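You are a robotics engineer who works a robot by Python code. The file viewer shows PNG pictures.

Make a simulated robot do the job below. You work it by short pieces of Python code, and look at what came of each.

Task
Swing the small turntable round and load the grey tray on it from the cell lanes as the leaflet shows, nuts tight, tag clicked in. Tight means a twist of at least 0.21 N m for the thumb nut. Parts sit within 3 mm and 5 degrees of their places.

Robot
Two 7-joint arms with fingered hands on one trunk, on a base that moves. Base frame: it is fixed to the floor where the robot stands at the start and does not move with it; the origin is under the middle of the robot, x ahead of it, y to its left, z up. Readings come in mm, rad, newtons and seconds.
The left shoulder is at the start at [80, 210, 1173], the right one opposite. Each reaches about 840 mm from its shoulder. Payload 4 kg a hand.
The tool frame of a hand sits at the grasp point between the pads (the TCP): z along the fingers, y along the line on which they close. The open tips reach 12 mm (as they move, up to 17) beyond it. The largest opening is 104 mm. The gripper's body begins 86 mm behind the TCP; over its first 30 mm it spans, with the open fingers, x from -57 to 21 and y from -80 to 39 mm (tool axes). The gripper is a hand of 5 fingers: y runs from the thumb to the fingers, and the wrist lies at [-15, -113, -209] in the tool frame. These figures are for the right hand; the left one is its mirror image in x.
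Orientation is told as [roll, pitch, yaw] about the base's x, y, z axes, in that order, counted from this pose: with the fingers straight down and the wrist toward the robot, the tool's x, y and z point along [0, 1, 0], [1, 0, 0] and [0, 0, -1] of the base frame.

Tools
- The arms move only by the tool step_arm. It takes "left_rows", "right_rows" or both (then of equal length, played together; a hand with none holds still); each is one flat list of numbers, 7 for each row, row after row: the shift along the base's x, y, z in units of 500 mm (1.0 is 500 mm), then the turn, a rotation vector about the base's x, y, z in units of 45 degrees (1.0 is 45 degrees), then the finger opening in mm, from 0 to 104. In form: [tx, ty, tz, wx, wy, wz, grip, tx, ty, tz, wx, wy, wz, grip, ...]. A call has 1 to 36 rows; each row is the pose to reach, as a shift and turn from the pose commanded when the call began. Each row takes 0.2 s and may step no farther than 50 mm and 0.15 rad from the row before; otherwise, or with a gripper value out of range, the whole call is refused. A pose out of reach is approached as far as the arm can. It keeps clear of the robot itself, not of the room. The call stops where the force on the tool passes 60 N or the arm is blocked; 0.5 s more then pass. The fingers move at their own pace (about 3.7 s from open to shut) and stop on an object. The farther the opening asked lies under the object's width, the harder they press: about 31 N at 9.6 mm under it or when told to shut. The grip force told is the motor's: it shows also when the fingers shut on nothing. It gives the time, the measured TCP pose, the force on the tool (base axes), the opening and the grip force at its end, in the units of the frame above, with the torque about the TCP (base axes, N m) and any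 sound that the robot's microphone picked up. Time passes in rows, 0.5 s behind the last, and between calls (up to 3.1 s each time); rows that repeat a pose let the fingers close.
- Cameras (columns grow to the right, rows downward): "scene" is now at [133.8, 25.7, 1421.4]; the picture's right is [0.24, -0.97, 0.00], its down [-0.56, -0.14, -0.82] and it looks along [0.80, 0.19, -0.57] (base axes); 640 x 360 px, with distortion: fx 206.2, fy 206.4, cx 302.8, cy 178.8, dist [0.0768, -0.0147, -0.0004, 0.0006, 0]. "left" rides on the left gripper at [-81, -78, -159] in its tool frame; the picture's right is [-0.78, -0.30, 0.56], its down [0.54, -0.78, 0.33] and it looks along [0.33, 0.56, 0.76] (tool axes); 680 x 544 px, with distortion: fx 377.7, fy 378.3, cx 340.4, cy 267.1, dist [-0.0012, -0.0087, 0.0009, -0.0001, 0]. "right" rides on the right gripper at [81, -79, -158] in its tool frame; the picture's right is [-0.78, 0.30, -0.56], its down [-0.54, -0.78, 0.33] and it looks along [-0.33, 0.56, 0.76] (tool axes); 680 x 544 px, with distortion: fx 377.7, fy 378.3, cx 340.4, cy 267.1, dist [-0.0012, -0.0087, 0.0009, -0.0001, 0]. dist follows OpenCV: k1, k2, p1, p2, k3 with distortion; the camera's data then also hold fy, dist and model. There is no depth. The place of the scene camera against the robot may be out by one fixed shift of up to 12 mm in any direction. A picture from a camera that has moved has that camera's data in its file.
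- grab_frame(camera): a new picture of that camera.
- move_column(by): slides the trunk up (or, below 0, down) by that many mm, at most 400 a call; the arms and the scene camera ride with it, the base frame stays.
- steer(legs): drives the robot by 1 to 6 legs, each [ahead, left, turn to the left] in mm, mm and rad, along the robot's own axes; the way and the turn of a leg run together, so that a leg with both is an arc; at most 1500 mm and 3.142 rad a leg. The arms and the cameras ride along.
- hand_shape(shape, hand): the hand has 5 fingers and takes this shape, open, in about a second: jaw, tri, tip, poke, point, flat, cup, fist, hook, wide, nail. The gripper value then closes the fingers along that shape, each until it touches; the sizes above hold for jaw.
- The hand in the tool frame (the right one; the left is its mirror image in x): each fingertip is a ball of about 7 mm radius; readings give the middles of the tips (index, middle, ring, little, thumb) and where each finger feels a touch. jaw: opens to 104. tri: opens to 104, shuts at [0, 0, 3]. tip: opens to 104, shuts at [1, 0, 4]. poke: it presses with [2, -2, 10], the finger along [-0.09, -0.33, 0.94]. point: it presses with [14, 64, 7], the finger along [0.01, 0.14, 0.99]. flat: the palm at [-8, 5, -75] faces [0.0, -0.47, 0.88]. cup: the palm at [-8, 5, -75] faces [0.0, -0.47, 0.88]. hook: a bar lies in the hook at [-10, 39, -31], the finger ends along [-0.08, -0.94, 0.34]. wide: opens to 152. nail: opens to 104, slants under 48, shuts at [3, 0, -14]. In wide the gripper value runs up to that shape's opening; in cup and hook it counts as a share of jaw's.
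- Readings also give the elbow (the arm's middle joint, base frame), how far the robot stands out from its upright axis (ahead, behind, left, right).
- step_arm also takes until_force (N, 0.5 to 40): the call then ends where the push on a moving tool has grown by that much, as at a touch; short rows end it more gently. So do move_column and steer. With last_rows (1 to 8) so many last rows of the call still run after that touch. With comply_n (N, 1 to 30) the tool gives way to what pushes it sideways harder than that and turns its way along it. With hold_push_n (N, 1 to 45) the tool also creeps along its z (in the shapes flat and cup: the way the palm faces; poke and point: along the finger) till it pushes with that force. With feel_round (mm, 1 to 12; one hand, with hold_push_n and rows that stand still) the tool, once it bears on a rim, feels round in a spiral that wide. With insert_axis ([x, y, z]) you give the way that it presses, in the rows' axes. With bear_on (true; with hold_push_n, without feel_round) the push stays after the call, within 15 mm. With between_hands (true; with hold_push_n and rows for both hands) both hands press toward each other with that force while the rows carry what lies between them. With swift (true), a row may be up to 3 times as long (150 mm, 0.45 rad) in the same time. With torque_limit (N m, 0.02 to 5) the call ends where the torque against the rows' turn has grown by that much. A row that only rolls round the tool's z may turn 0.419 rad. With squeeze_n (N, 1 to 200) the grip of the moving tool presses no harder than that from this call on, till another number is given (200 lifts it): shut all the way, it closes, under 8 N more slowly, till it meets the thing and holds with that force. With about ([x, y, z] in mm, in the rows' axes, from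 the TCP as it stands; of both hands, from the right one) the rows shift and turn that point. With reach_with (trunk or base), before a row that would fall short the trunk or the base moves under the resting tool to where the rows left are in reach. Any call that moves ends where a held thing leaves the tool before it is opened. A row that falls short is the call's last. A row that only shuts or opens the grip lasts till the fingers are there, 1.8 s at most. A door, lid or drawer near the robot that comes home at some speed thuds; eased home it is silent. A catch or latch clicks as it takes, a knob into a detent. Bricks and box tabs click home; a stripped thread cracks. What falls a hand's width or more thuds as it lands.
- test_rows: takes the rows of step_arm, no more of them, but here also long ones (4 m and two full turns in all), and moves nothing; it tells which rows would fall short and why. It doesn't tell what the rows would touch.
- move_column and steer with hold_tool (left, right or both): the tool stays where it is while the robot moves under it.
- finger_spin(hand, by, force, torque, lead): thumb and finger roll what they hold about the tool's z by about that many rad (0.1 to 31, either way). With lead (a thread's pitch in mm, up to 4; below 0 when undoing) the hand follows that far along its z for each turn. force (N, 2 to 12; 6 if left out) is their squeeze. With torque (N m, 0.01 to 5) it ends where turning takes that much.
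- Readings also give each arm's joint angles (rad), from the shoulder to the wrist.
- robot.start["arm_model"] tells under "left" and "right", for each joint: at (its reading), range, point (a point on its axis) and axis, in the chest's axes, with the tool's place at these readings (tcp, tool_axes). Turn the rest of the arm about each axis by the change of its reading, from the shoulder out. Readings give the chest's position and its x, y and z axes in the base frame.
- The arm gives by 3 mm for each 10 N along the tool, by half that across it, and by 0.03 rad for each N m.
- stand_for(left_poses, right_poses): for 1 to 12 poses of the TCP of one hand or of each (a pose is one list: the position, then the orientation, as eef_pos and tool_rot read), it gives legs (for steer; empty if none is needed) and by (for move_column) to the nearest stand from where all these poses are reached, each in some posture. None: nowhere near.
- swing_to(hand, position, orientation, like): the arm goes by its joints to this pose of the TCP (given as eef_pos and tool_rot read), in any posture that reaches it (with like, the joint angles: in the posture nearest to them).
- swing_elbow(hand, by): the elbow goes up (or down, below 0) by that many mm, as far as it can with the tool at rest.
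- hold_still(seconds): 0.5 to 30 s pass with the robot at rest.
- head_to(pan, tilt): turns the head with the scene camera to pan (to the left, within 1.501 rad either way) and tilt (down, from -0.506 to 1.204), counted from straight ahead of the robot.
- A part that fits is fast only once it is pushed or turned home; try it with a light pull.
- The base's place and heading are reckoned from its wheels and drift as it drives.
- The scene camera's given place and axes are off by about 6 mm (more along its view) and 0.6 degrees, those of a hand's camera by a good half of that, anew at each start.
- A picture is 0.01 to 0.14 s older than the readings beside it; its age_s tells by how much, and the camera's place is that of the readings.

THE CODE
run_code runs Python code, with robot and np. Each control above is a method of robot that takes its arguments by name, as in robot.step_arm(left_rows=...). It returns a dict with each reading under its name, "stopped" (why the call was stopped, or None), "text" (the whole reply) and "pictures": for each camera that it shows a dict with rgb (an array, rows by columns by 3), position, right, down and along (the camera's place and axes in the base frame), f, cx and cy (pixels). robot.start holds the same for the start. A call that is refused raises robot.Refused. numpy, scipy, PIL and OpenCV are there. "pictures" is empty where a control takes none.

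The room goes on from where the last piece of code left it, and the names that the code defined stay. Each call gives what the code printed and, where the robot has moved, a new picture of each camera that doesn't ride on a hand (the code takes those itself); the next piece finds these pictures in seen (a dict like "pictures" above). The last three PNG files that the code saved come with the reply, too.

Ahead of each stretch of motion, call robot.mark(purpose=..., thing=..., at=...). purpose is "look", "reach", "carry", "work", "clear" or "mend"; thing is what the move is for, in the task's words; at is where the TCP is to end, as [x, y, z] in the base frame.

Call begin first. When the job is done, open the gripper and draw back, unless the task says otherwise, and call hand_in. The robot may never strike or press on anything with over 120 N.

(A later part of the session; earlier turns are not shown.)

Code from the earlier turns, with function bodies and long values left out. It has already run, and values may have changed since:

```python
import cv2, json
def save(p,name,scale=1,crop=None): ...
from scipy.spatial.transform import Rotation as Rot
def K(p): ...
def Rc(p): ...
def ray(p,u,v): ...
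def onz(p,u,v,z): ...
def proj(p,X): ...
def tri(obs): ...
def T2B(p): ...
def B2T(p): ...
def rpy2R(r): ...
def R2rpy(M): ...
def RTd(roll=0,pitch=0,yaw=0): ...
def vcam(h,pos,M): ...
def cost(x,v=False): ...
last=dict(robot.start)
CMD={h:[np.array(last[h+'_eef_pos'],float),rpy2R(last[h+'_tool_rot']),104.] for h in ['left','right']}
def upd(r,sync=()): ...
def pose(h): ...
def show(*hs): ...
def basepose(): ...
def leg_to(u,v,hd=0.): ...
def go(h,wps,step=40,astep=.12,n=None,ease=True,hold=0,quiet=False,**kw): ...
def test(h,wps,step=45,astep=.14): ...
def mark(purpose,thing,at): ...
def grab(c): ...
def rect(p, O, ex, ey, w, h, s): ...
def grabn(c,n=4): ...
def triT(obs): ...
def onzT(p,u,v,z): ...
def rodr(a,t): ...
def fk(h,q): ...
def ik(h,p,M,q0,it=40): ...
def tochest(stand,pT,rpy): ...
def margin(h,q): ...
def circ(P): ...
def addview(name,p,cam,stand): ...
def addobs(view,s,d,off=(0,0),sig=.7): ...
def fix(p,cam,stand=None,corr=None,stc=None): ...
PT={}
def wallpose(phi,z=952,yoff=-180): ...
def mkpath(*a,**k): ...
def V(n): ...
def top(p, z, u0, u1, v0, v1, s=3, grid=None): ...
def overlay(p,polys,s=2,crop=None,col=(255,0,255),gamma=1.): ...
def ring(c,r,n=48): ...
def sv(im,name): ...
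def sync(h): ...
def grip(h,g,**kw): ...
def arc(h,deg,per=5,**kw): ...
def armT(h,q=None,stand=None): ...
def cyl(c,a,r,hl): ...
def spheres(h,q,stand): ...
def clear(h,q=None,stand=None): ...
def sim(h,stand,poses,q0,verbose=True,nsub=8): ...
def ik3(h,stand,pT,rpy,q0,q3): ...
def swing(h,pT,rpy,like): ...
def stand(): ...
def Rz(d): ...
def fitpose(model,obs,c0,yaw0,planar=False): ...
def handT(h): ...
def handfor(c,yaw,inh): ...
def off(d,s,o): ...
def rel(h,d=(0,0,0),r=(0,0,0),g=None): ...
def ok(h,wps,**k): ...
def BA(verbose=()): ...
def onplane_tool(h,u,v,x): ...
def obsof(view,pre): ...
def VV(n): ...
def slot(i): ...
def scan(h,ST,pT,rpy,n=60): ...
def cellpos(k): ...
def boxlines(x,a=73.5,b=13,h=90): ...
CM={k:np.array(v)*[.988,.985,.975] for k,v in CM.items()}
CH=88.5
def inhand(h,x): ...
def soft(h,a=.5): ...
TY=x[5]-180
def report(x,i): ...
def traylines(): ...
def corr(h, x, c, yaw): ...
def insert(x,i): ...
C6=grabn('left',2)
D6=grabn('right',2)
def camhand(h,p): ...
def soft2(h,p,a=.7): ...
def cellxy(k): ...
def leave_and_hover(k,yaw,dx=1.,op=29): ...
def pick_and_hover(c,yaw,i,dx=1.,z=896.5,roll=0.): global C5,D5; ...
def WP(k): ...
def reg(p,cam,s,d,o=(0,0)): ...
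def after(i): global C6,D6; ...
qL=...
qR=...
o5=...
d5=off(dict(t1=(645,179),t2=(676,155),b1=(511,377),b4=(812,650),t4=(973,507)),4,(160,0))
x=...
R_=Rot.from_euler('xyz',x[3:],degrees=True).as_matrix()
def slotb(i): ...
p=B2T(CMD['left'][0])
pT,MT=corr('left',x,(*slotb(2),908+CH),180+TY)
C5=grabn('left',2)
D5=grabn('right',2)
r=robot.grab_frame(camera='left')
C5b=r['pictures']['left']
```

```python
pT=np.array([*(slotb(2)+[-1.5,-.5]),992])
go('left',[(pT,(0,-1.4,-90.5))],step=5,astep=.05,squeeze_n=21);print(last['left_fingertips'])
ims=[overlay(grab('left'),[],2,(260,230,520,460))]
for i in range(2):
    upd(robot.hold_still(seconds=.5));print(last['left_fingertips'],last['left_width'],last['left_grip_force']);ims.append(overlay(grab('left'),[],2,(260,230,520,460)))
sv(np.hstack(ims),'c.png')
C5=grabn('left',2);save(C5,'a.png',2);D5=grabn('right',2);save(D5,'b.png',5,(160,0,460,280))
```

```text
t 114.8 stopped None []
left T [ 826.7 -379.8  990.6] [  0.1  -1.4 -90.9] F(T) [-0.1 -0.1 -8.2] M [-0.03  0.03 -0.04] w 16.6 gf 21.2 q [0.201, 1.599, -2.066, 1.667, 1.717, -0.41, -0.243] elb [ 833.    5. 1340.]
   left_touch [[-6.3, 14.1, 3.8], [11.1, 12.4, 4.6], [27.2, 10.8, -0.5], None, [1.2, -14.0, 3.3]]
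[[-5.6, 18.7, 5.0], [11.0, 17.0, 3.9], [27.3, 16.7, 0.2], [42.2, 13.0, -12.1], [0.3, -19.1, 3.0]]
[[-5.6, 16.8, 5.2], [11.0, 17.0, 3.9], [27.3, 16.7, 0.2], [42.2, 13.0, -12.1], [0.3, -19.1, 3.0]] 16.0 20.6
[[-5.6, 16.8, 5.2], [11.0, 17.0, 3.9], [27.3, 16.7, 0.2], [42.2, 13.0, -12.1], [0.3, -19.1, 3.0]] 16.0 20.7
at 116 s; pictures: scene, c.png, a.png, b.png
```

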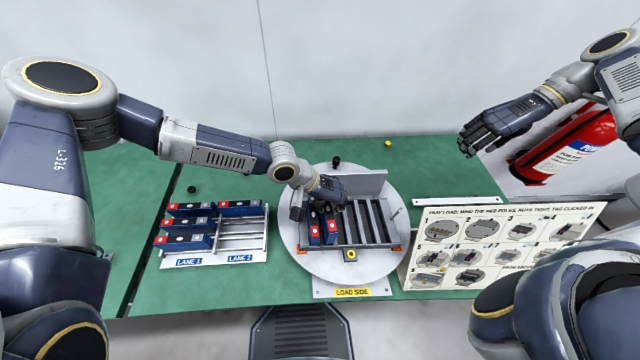

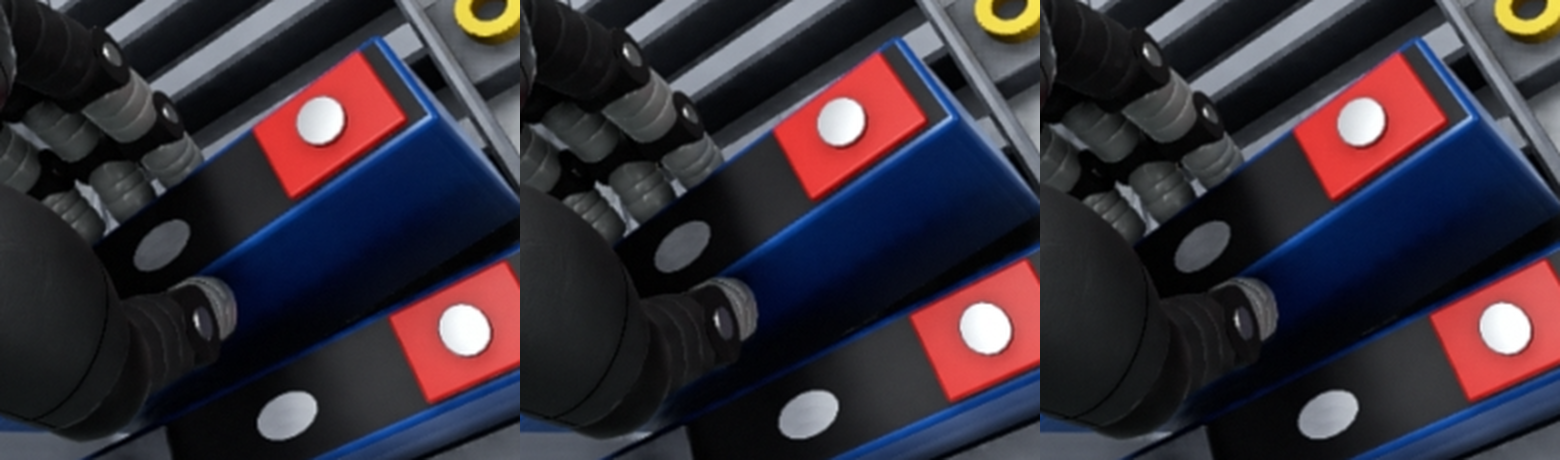

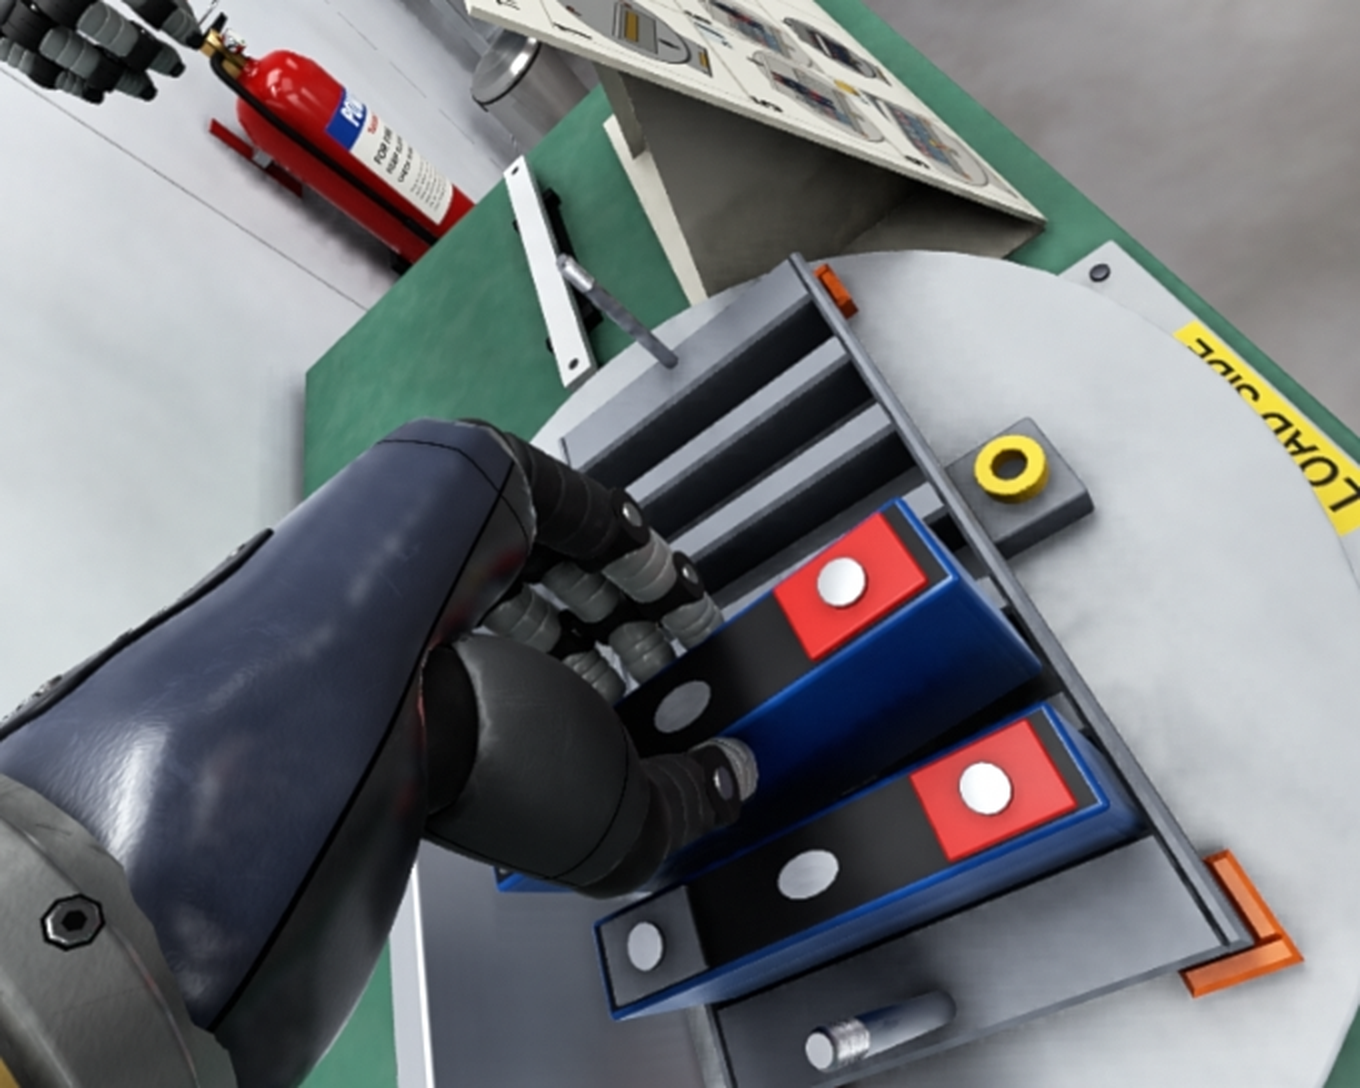

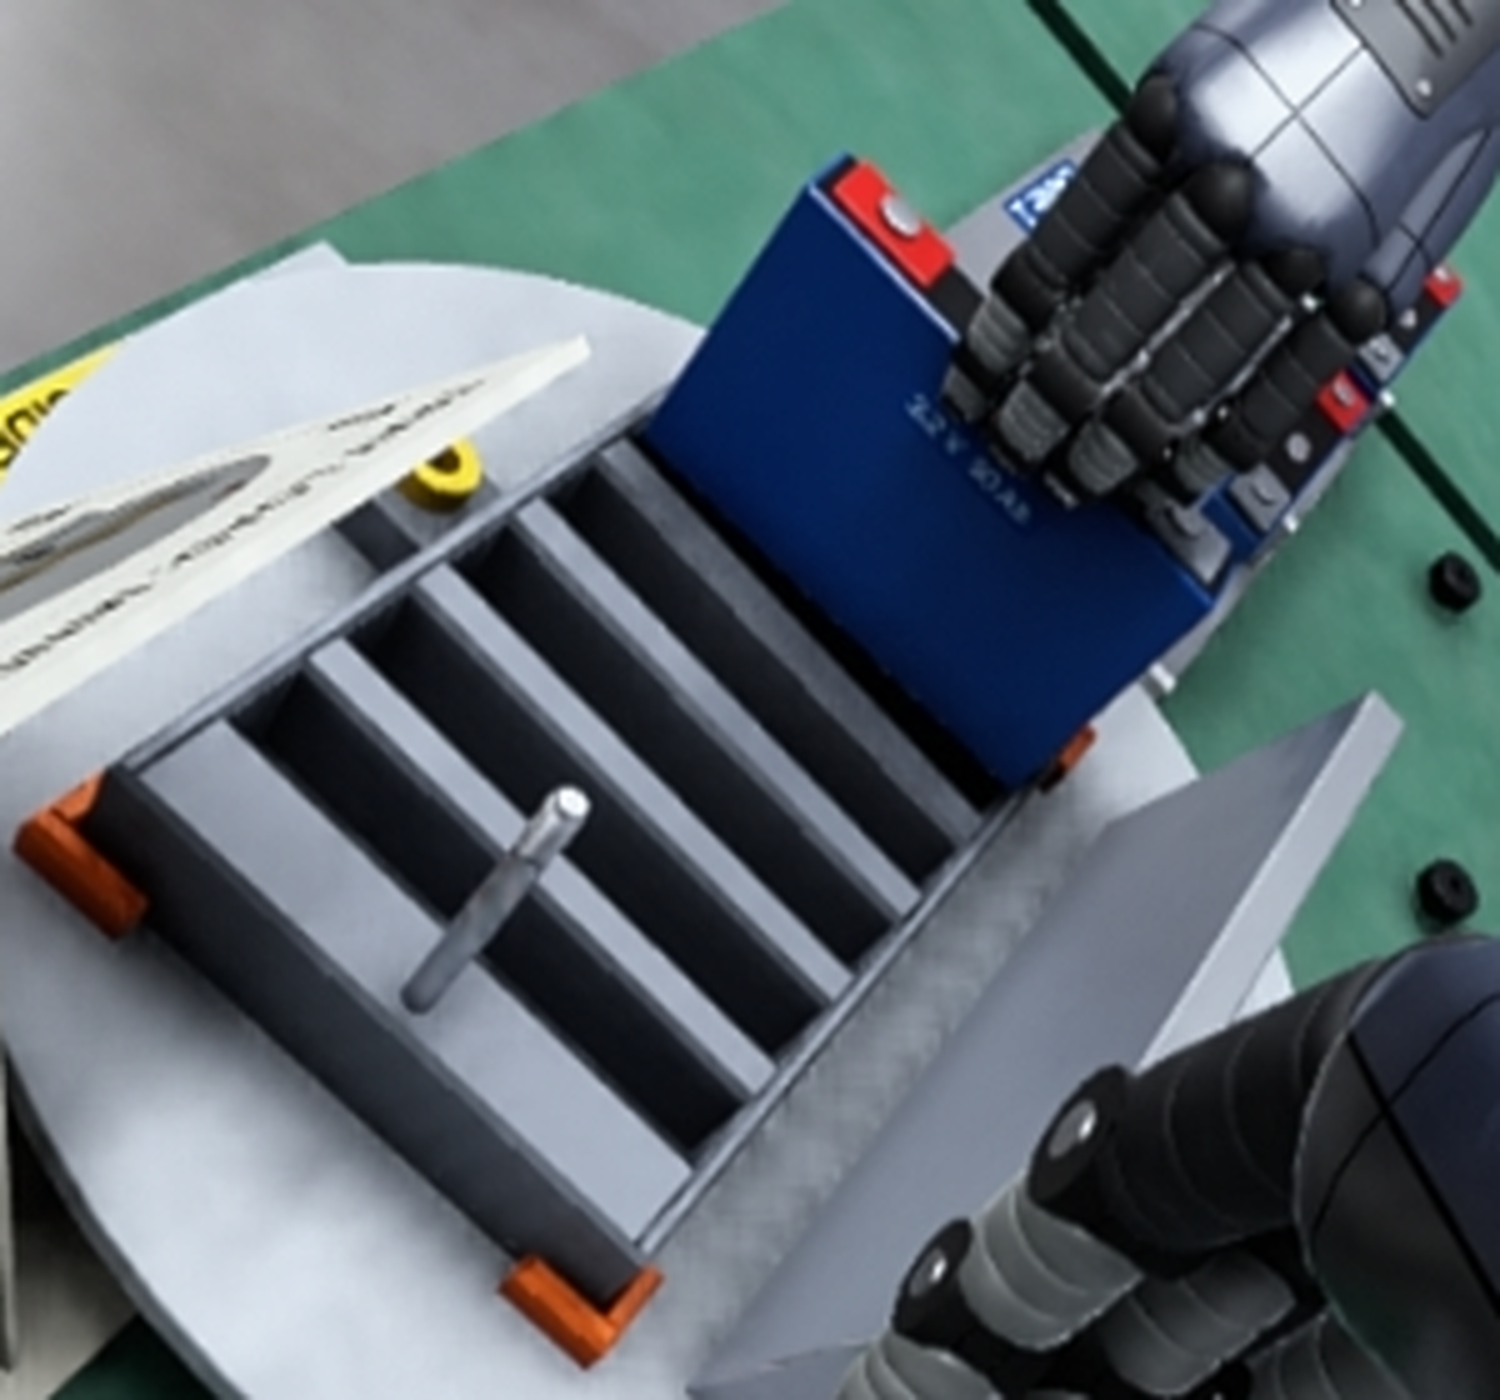

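```python
RREF=dict(stL=(571,803),nut1=(1446,891),nut2=(1453,581),r1a=(308,655),r1b=(338,638),r1c=(753,1097),r1d=(777,1065),r3b=(538,496),r3d=(922,892),r3a=(514,512),r3c=(900,916))
qL=reg(C5,'left',2,dict(stR=(819,1049),stL=(565,261),sock=(1009,464),trBL=(796,252),r1a=(835,335),r1b=(850,353),r2a=(877,402),r2b=(894,425),r3a=(927,482),r3b=(946,508),scR=(1099,272),hL=(573,364)))
qR=reg(D5,'right',5,RREF,(160,0));DREF=D5
o5=dict(v=(682,706),p=(843,580),q1=(774,589),q2=(881,512),q3=(928,582),q4=(813,661),t1=(899,498),t2=(958,573),b2=(1043,671),t3=(499,889))
d5=off(dict(t1=(806,186),t2=(846,152),b1=(640,432),b4=(1009,793),t4=(1214,603)),5,(160,0))
x,e=fitpose(CM,[(qL,2,o5),(qR,5,d5)],[*slot(2),995],179);print(e);report(x,2)
def insert(x,i):
    pT,MT=corr('left',x,(*slotb(i),904+CH),180+TY)
    return go('left',[(pT,MT),(pT-[0,0,4],MT),(pT-[0,0,41],MT)],step=4,astep=.025,until_force=13)
mark('carry','cell',(*slot(2),950))
r=insert(x,2);after(2)
```

```text
reg left [ 0.5 -0.8 -1.6 -1.4 -1.5 -3.4] 1.25
reg right [-1.1  0.2 -0.4 -1.1  0.4  0.1] 0.55
1.0556484539270437
top-slot [-0.6  3.3] bottom-slot [0.3 4.9] zb 905.4 ang [-1.   0.7  5.7]
t 119.2 stopped None []
left T [ 826.9 -384.3  951.6] [ -0.5  -2.6 -96.5] F(T) [ 0.2  1.5 -0.6] M [ 0.08 -0.05 -0.06] w 16.1 gf 21.0 q [0.209, 1.433, -2.035, 1.55, 1.824, -0.466, -0.562] elb [ 833.    6. 1289.]
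   left_touch [[-6.0, 13.6, 3.6], [10.9, 12.3, 4.1], [26.8, 10.1, 0.2], None, [0.9, -14.7, 3.0]]
at 119 s; pictures: scene, a.png, b.png
```

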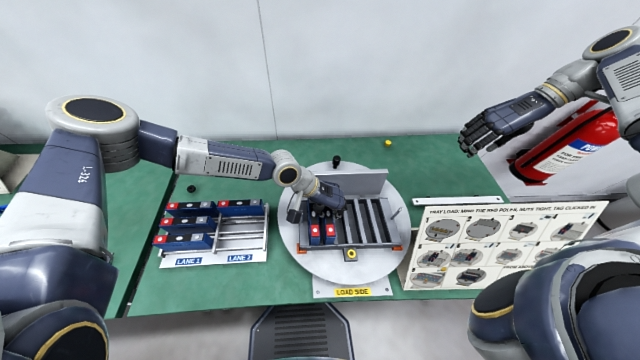

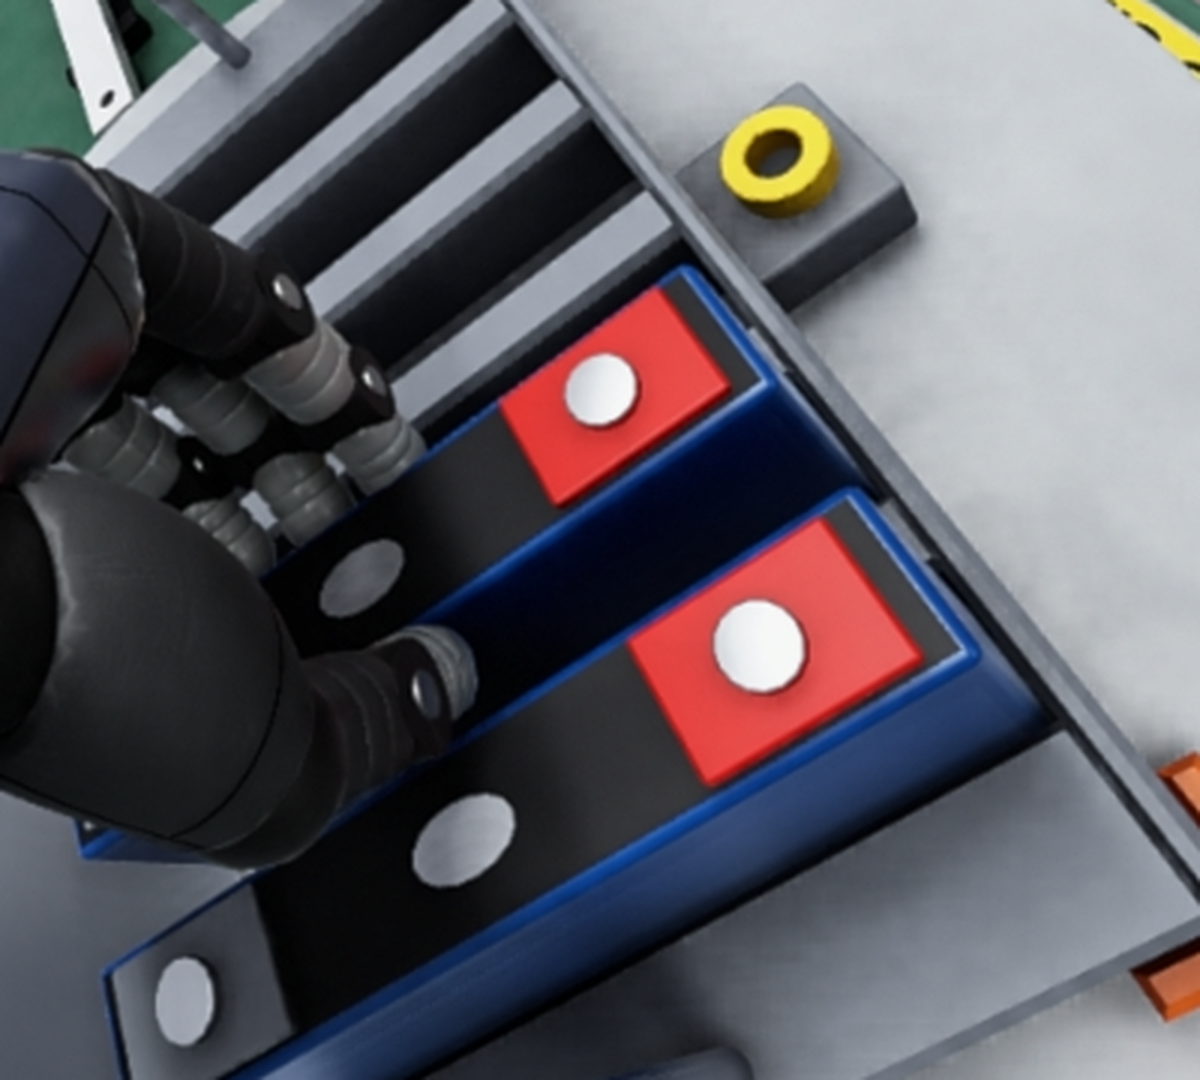

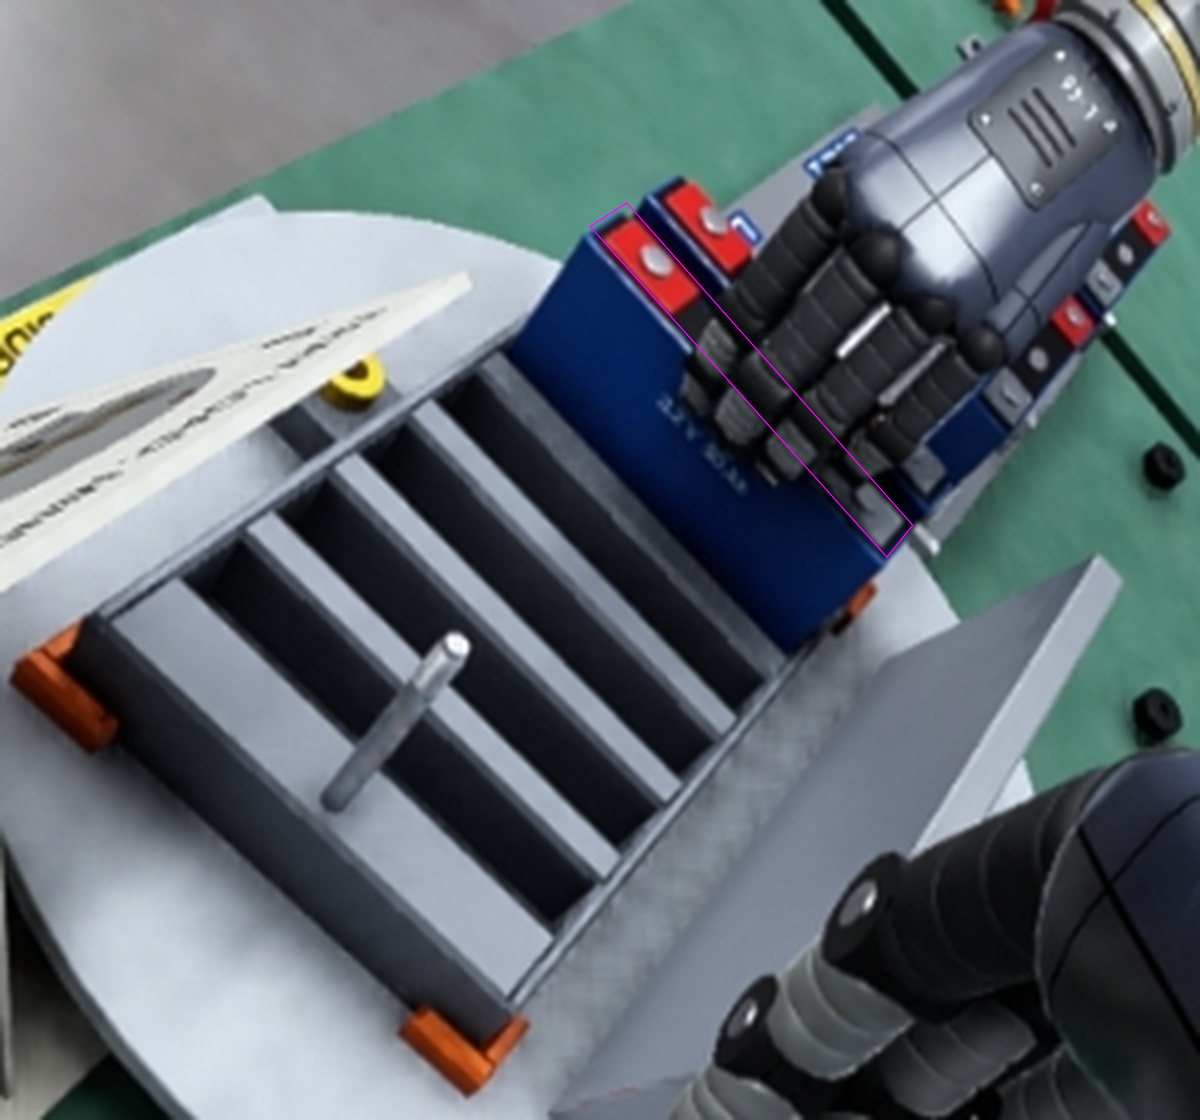

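```python
_mk2=mkpath
def mkpath(h,wps,*a,**k):
    rows,end=_mk2(h,wps,*a,**k);g=CMD[h][2];fin=rows[-1,6]
    for r in rows:
        if abs(r[6]-g)>=3.5: g=fin if abs(fin-r[6])<3.5 else r[6]
        r[6]=g
    rows[-1,6]=fin
    return rows,end
def leave_and_hover(k,yaw,dx=1.,op=29):
    c=cellxy(k)-(Rz(yaw)@[0,dx,0])[:2];p=B2T(CMD['left'][0])
    W=[(p+[0,0,18],None,op),((p[0],p[1],1012),None,37),((*(.4*p[:2]+.6*c),1012),(0,0,-91+.62*(yaw+91)),37),((*c,935),(0,0,yaw),37)]
    ok('left',W+[((*c,896),None),((*c,1006),None)],astep=.14)
    mark('clear','cell',W[1][0]);grip('left',op)
    mark('reach','cell',(*c,896.5));go('left',W,astep=.14)
    p=grabn('left',2);soft2('left',p)
    x=np.r_[cellxy(k),902,0,0,89];sv(overlay(fix(p,'left'),boxlines(x,73,12.8,CH)[:1]+[[x[:3]]],1.5),'a.png');return c
c=leave_and_hover('23',-1.3)
```

```text
t 121.4 stopped None []
left T [ 826.8 -383.6  953.7] [ -0.6  -2.6 -96.4] F(T) [ 0.3 -0.8  0.4] M [ 0.    0.   -0.02] w 29.1 gf 0.1 q [0.213, 1.435, -2.032, 1.553, 1.822, -0.469, -0.56] elb [ 832.    8. 1286.]
   left_touch [None, None, None, None, [-1.5, -32.0, -1.1]]
t 124.9 stopped None []
left T [910.  -96.4 932.4] [ 0.2 -0.3 -1.8] F(T) [ 0.7 -0.   0.4] M [ 0.    0.   -0.01] w 36.8 gf 0.0 q [0.99, 1.319, -2.15, 1.939, 0.368, -0.965, 1.473] elb [ 693.  188. 1255.]
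offset [-1.1  1.8 -2.8] [ 0.2 -0.1 -0.5]
at 125 s; pictures: scene, a.png
```

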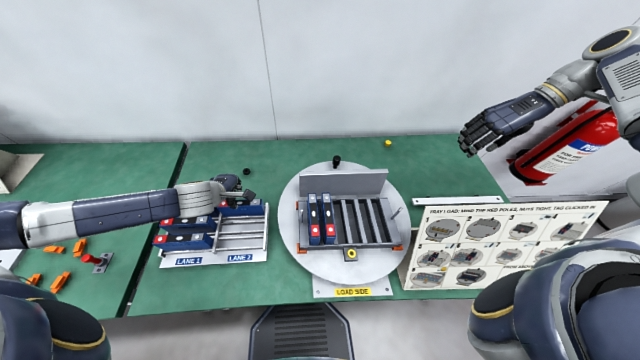

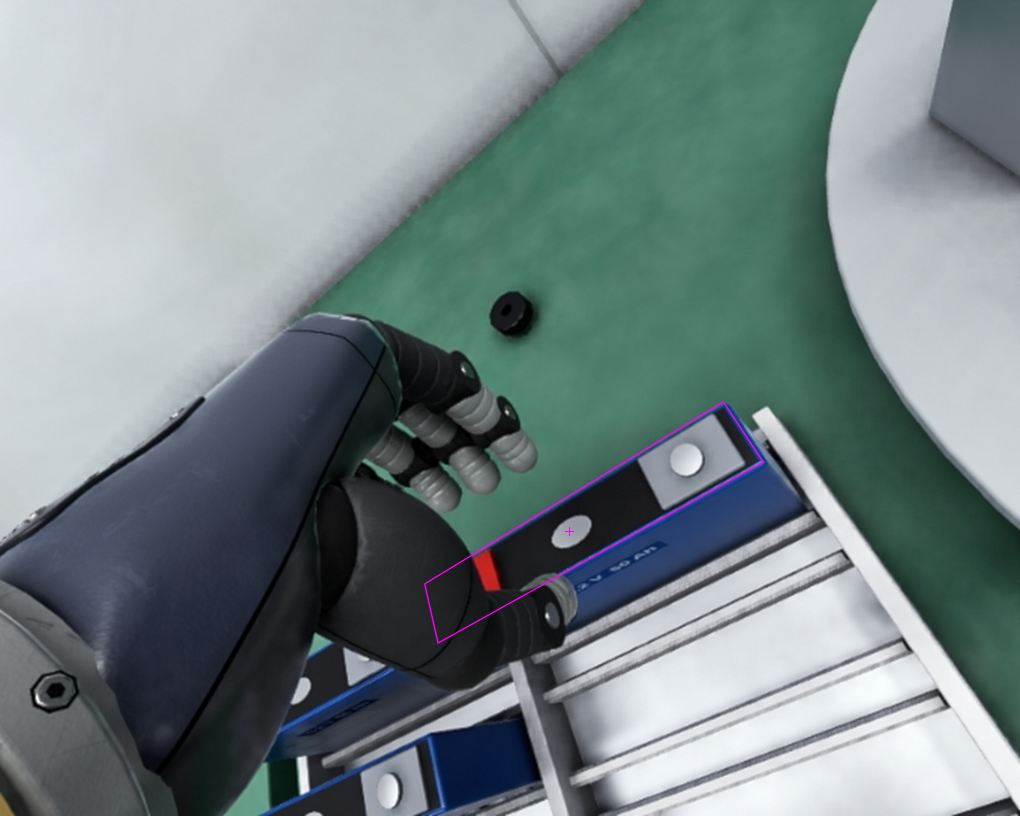

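```python
def track(p,ref,d,s,o):
    out={};G=cv2.cvtColor(p['rgb'],cv2.COLOR_RGB2GRAY);G0=cv2.cvtColor(ref['rgb'],cv2.COLOR_RGB2GRAY)
    for k,uv in d.items():
        x,y=np.round((np.array(uv)+.5)/s-.5+o).astype(int);T=G0[y-7:y+8,x-7:x+8];m=cv2.matchTemplate(G[y-11:y+12,x-11:x+12],T,cv2.TM_CCOEFF_NORMED)
        j,i=np.unravel_index(m.argmax(),m.shape)
        if m.max()>.93 and 0<i<8 and 0<j<8:
            sp=lambda a,b,c:.5*(a-c)/(a-2*b+c)
            out[k]=np.array(uv)+s*np.array([i-4+sp(*m[j,i-1:i+2]),j-4+sp(*m[j-1:j+2,i])])
    return out
RREF2=dict(RREF)
for k in('scR','hL','bFL','tag'): RREF2[k]=(proj(qR,T2B(PT[k]))[0]-[160,0]+.5)*5-.5
def lookboth():
    global C5,D5,qR
    C5=grabn('left',2);save(C5,'a.png',2);D5=grabn('right',2);save(D5,'b.png',5,(160,0,460,280))
    t=track(D5,DREF,RREF2,5,(160,0));print(list(t));qR=reg(D5,'right',5,t,(160,0))
def pick_and_hover(c,yaw,i,dx=1.,z=896.5,roll=0.,sq=21):
    go('left',[((*c,z),(0,0,yaw))],step=20)
    grip('left',0,hold=1,squeeze_n=sq)
    if sum(t is not None for t in last['left_touch'])<3 or last['left_touch'][4] is None: raise RuntimeError('weak grip')
    s=slot(i)+[-dx,-1.0]
    mark('carry','cell',(*s,950))
    W=[((*c,950),None),((*c,1006),None),((*(.6*c+.4*slot(1)),1088),(0,0,yaw+.5*(-91-yaw))),((s[0],s[1]+3,1088),(roll,-1.4,-91.5)),((*s,993),(roll,-1.4,-91.5))]
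    ok('left',W,step=40,astep=.12);go('left',W,step=40,astep=.12);lookboth()
pick_and_hover(c,-1.3,3)
```

```text
t 125.9 stopped None []
left T [910.4 -97.  898.1] [ 0.2 -0.2 -1.4] F(T) [0.6 0.  0.3] M [0.02 0.01 0.04] w 36.8 gf 0.0 q [0.977, 1.229, -2.203, 1.854, 0.271, -0.937, 1.506] elb [ 695.  176. 1231.]
t 127.3 stopped None []
left T [910.6 -96.9 898.1] [ 0.1 -0.2 -1.5] F(T) [1.6 0.  0.3] M [ 0.    0.   -0.11] w 20.5 gf 20.6 q [0.979, 1.23, -2.204, 1.854, 0.269, -0.935, 1.504] elb [ 692.  174. 1230.]
   left_touch [[-6.3, 13.9, 3.9], [11.7, 12.8, 3.8], [27.3, 12.8, 1.1], None, [0.0, -12.8, 2.9]]
t 131.8 stopped None []
left T [ 828.4 -427.6  994.5] [  0.1  -1.4 -91.7] F(T) [-0.1 -0.6 -8.9] M [-0.   -0.01 -0.01] w 19.1 gf 20.8 q [0.126, 1.403, -1.831, 1.555, 1.513, -0.648, -0.185] elb [ 834.  -14. 1274.]
   left_touch [[-5.6, 14.1, 4.5], [10.9, 13.1, 4.3], [26.6, 12.9, 0.1], None, [-0.2, -14.0, 2.9]]
['stL', 'nut1', 'nut2', 'r1a', 'r1b', 'r1c', 'r1d', 'scR', 'hL', 'bFL', 'tag']
reg right [-0.5 -0.4  0.2  0.6  0.5  0.7] 0.46
at 132 s; pictures: scene, a.png, b.png
```

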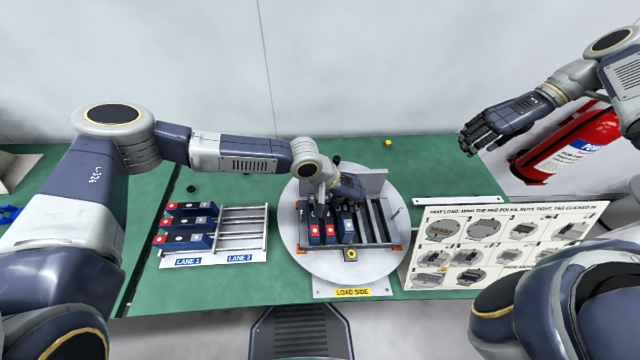

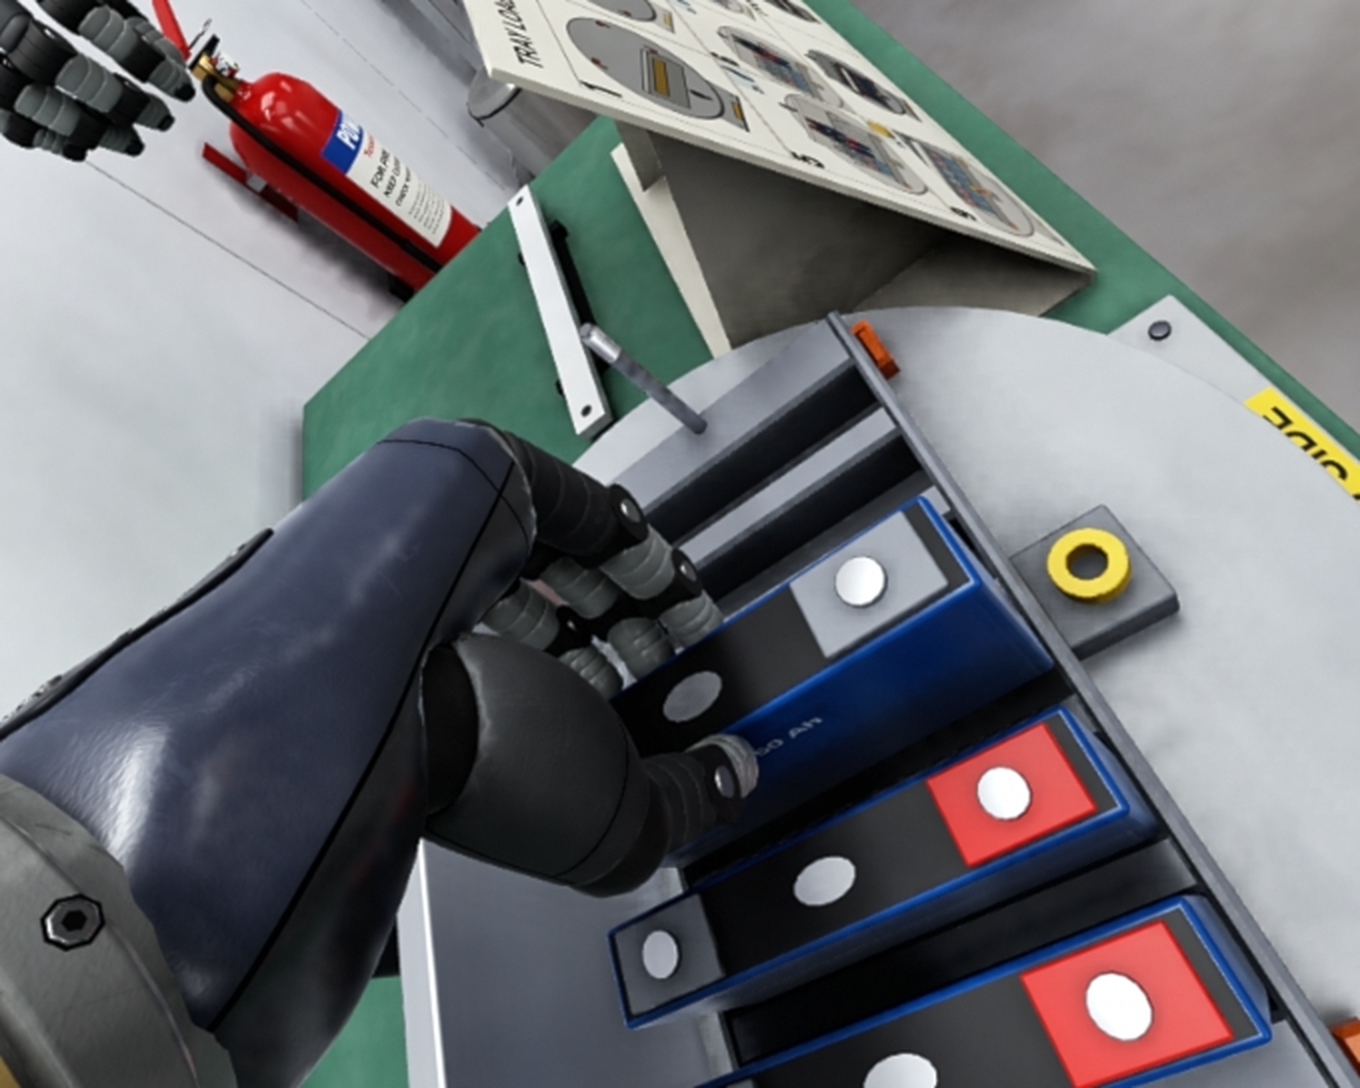

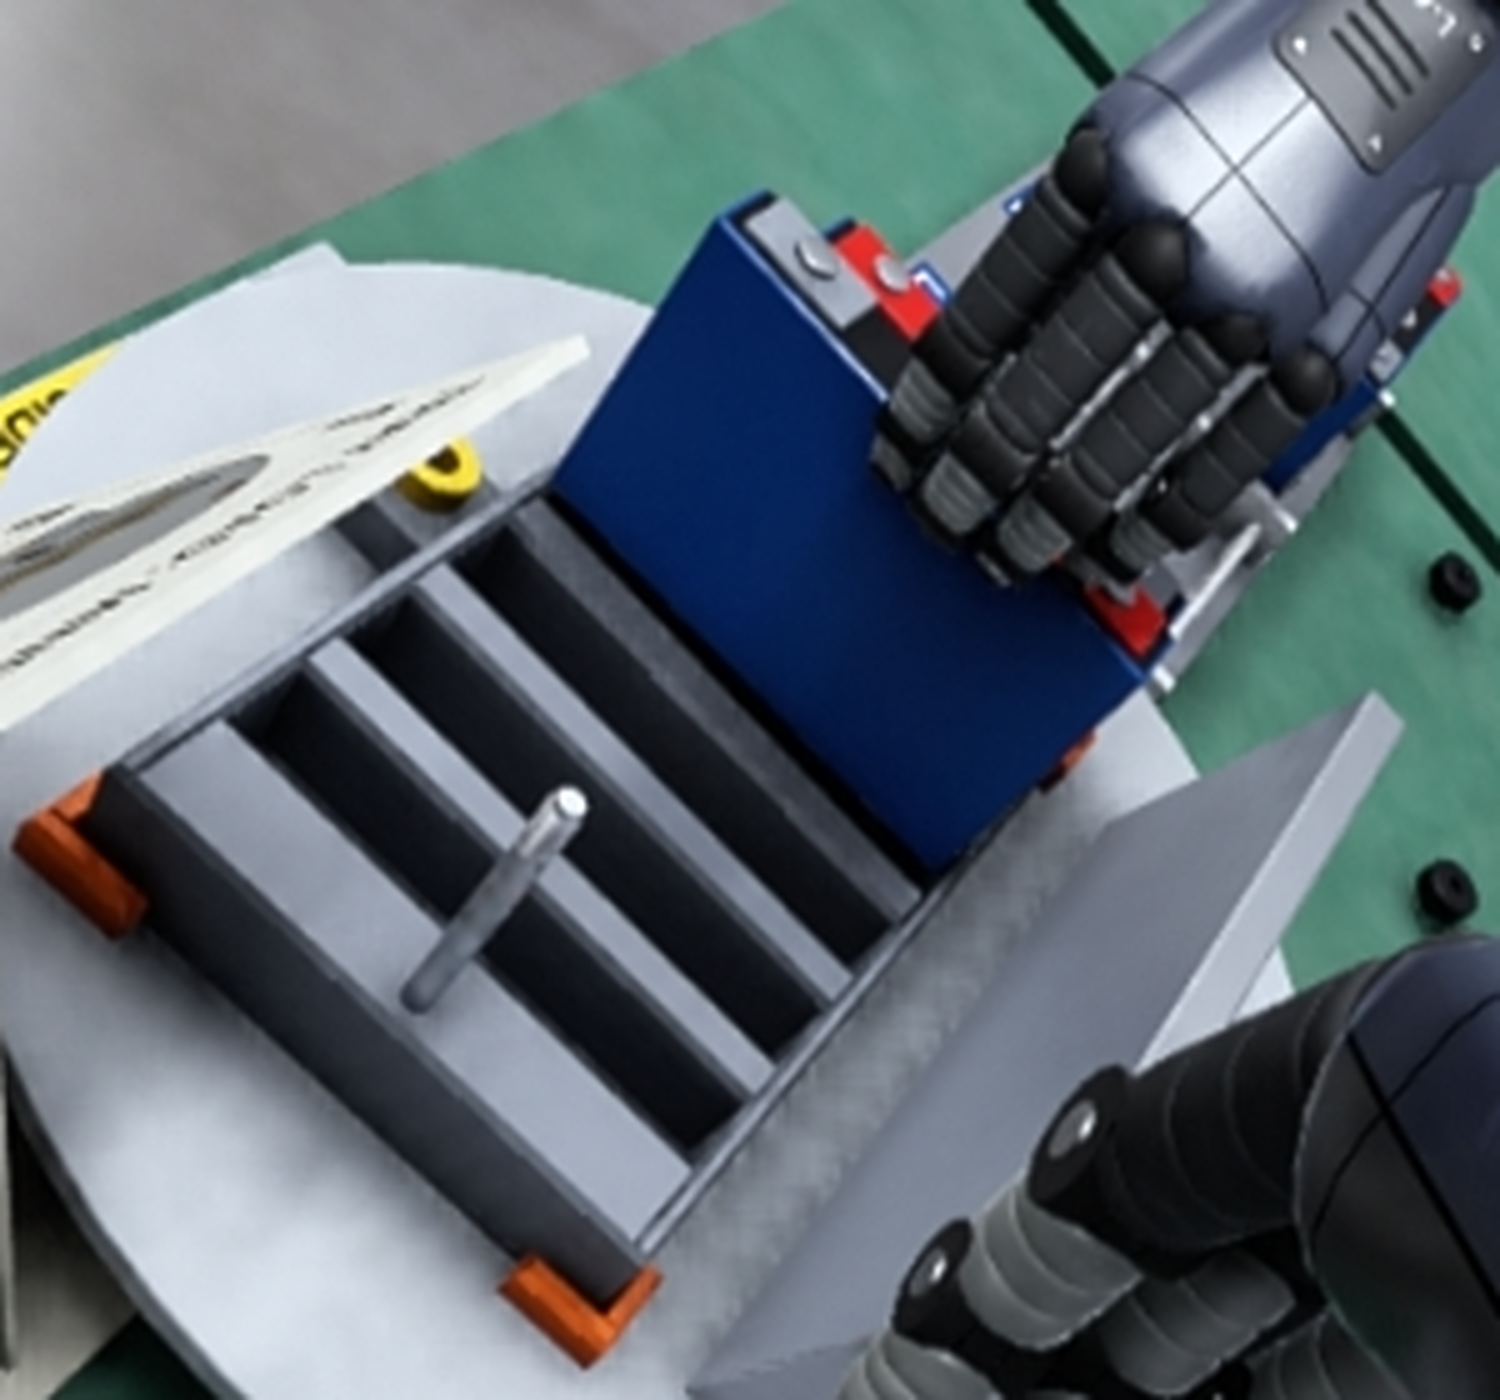

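```python
qL=reg(C5,'left',2,dict(stL=(587,330),sock=(1087,563),trBL=(834,311),r1a=(881,408),r1b=(898,429),r2a=(934,486),r2b=(951,509),scR=(1159,329),hL=(586,411),hR=(520,202),lfTL=(487,73)))
o5=dict(v=(692,696),p=(862,579),q1=(791,585),q2=(904,511),q3=(948,585),q4=(827,658),t1=(922,496),t2=(979,576),b2=(1054,666))
d5=off(dict(t1=(719,217),t2=(767,190),b1=(548,484),b4=(935,874),t4=(1147,679)),5,(160,0))
x,e=fitpose(CM,[(qL,2,o5),(qR,5,d5)],[*slot(3),995],179);print(e);report(x,3)
assert e<1.8 and np.abs(x[:2]-slot(3)).max()<5
r=insert(x,3);after(3)
```

```text
reg left [ 1.2 -0.3 -0.6 -2.  -0.8  2.3] 1.0
1.1023256053136639
top-slot [-2.8 -1.4] bottom-slot [-2. -3.] zb 907.1 ang [1.  0.5 1.2]
t 134.8 stopped None []
left T [ 831.  -426.7  952. ] [ -0.3  -0.3 -92.3] F(T) [-1.5 -1.2 -2.5] M [-0.03 -0.03 -0.02] w 18.0 gf 21.3 q [0.105, 1.312, -1.869, 1.464, 1.511, -0.616, -0.276] elb [ 833.  -23. 1251.]
   left_touch [[-6.9, 14.7, 3.8], [11.2, 12.8, 3.6], [26.6, 12.5, -0.2], None, [-0.2, -14.2, 2.2]]
at 135 s; pictures: scene, a.png, b.png
```

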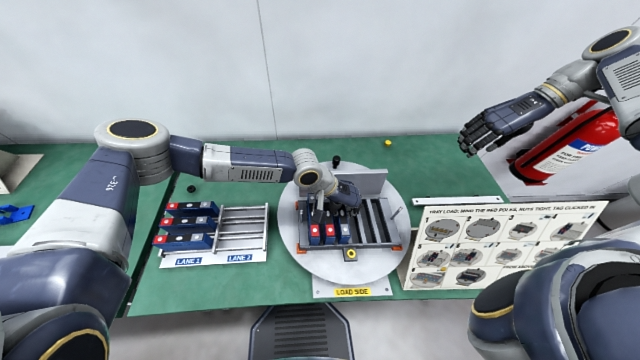

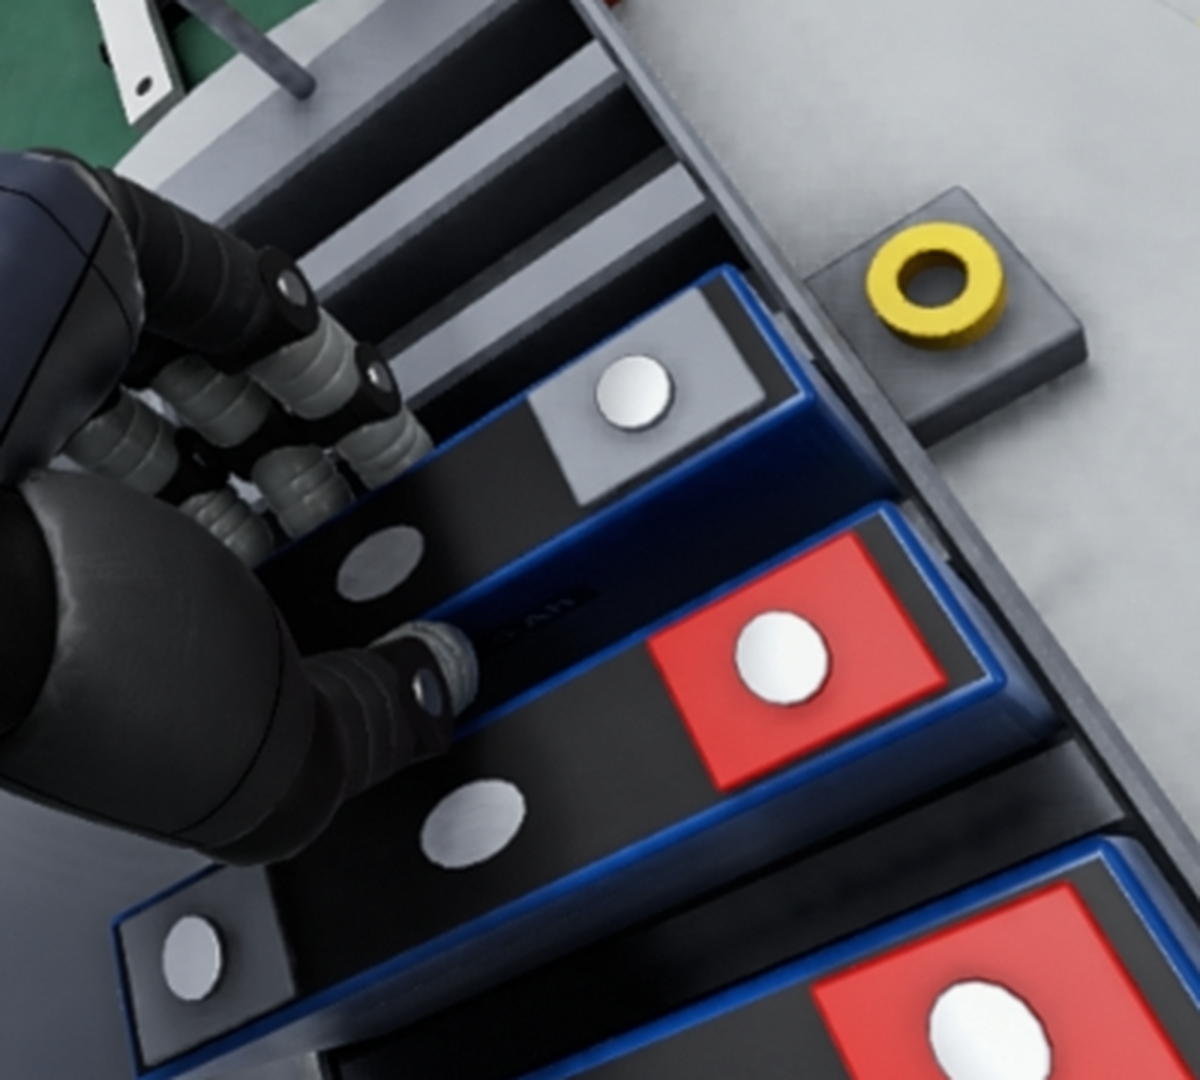

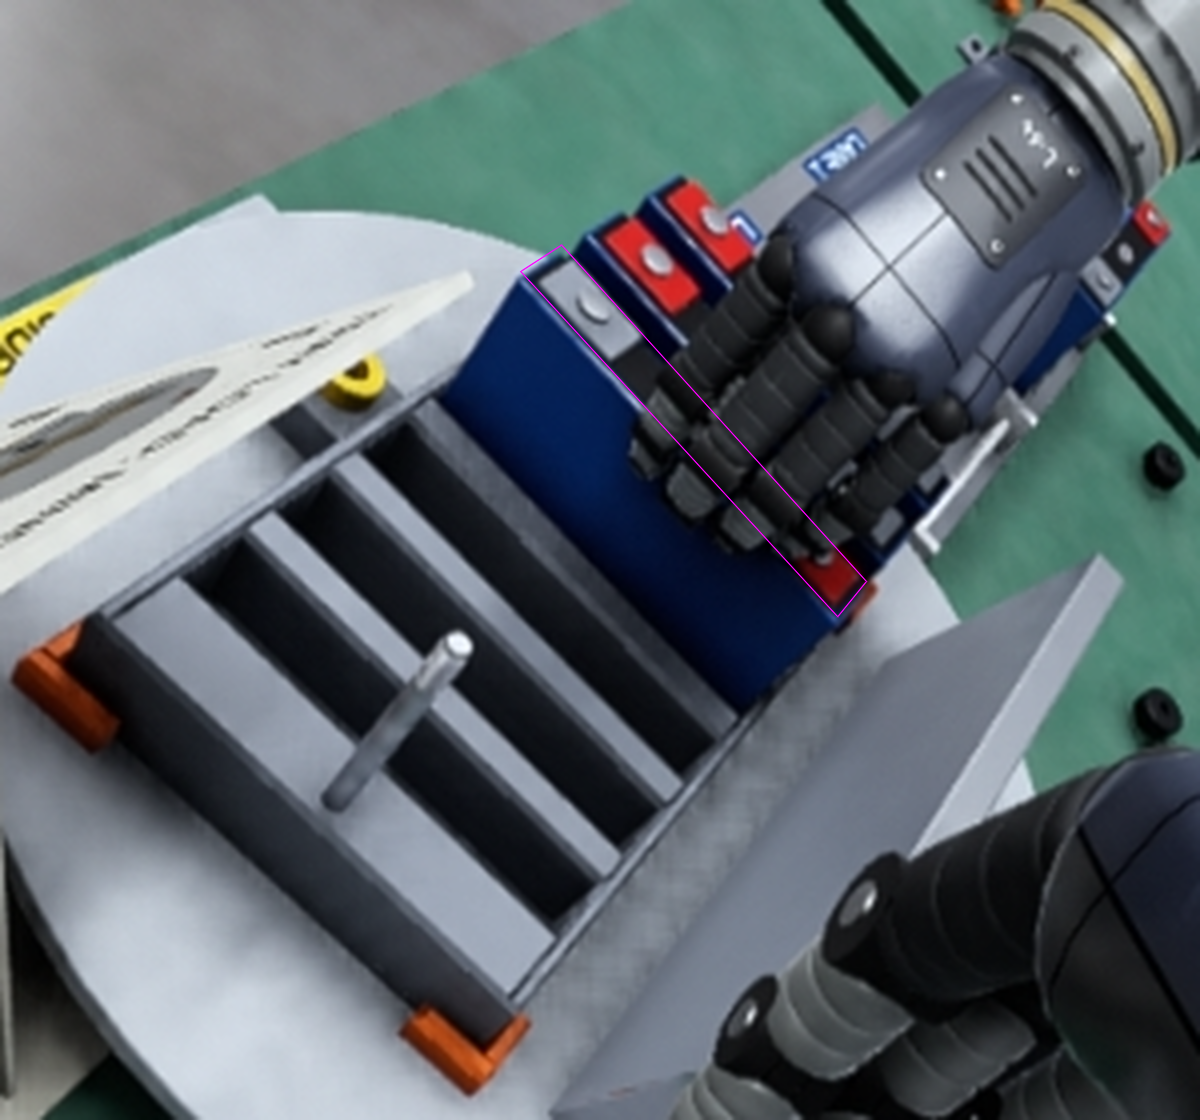

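```python
c=leave_and_hover('13',-1.2)
```

```text
t 136.9 stopped None []
left T [ 830.9 -426.2  953.2] [ -0.3  -0.3 -92.3] F(T) [ 0.3 -1.9  1.3] M [ 0.05 -0.03 -0.03] w 30.1 gf 0.2 q [0.105, 1.314, -1.868, 1.468, 1.51, -0.62, -0.272] elb [ 833.  -23. 1251.]
   left_touch [None, None, None, None, [0.3, -33.3, -1.0]]
t 140.8 stopped None []
left T [914.   66.5 936.7] [-0.1 -0.2 -1.4] F(T) [0.5 0.  0.7] M [-0.03  0.02  0.03] w 37.0 gf 0.1 q [1.463, 1.358, -2.086, 1.785, 0.735, -0.583, 0.778] elb [ 564.  226. 1265.]
offset [-1.4  2.1  0.8] [-0.  -0.2 -0.2]
at 141 s; pictures: scene, a.png
```

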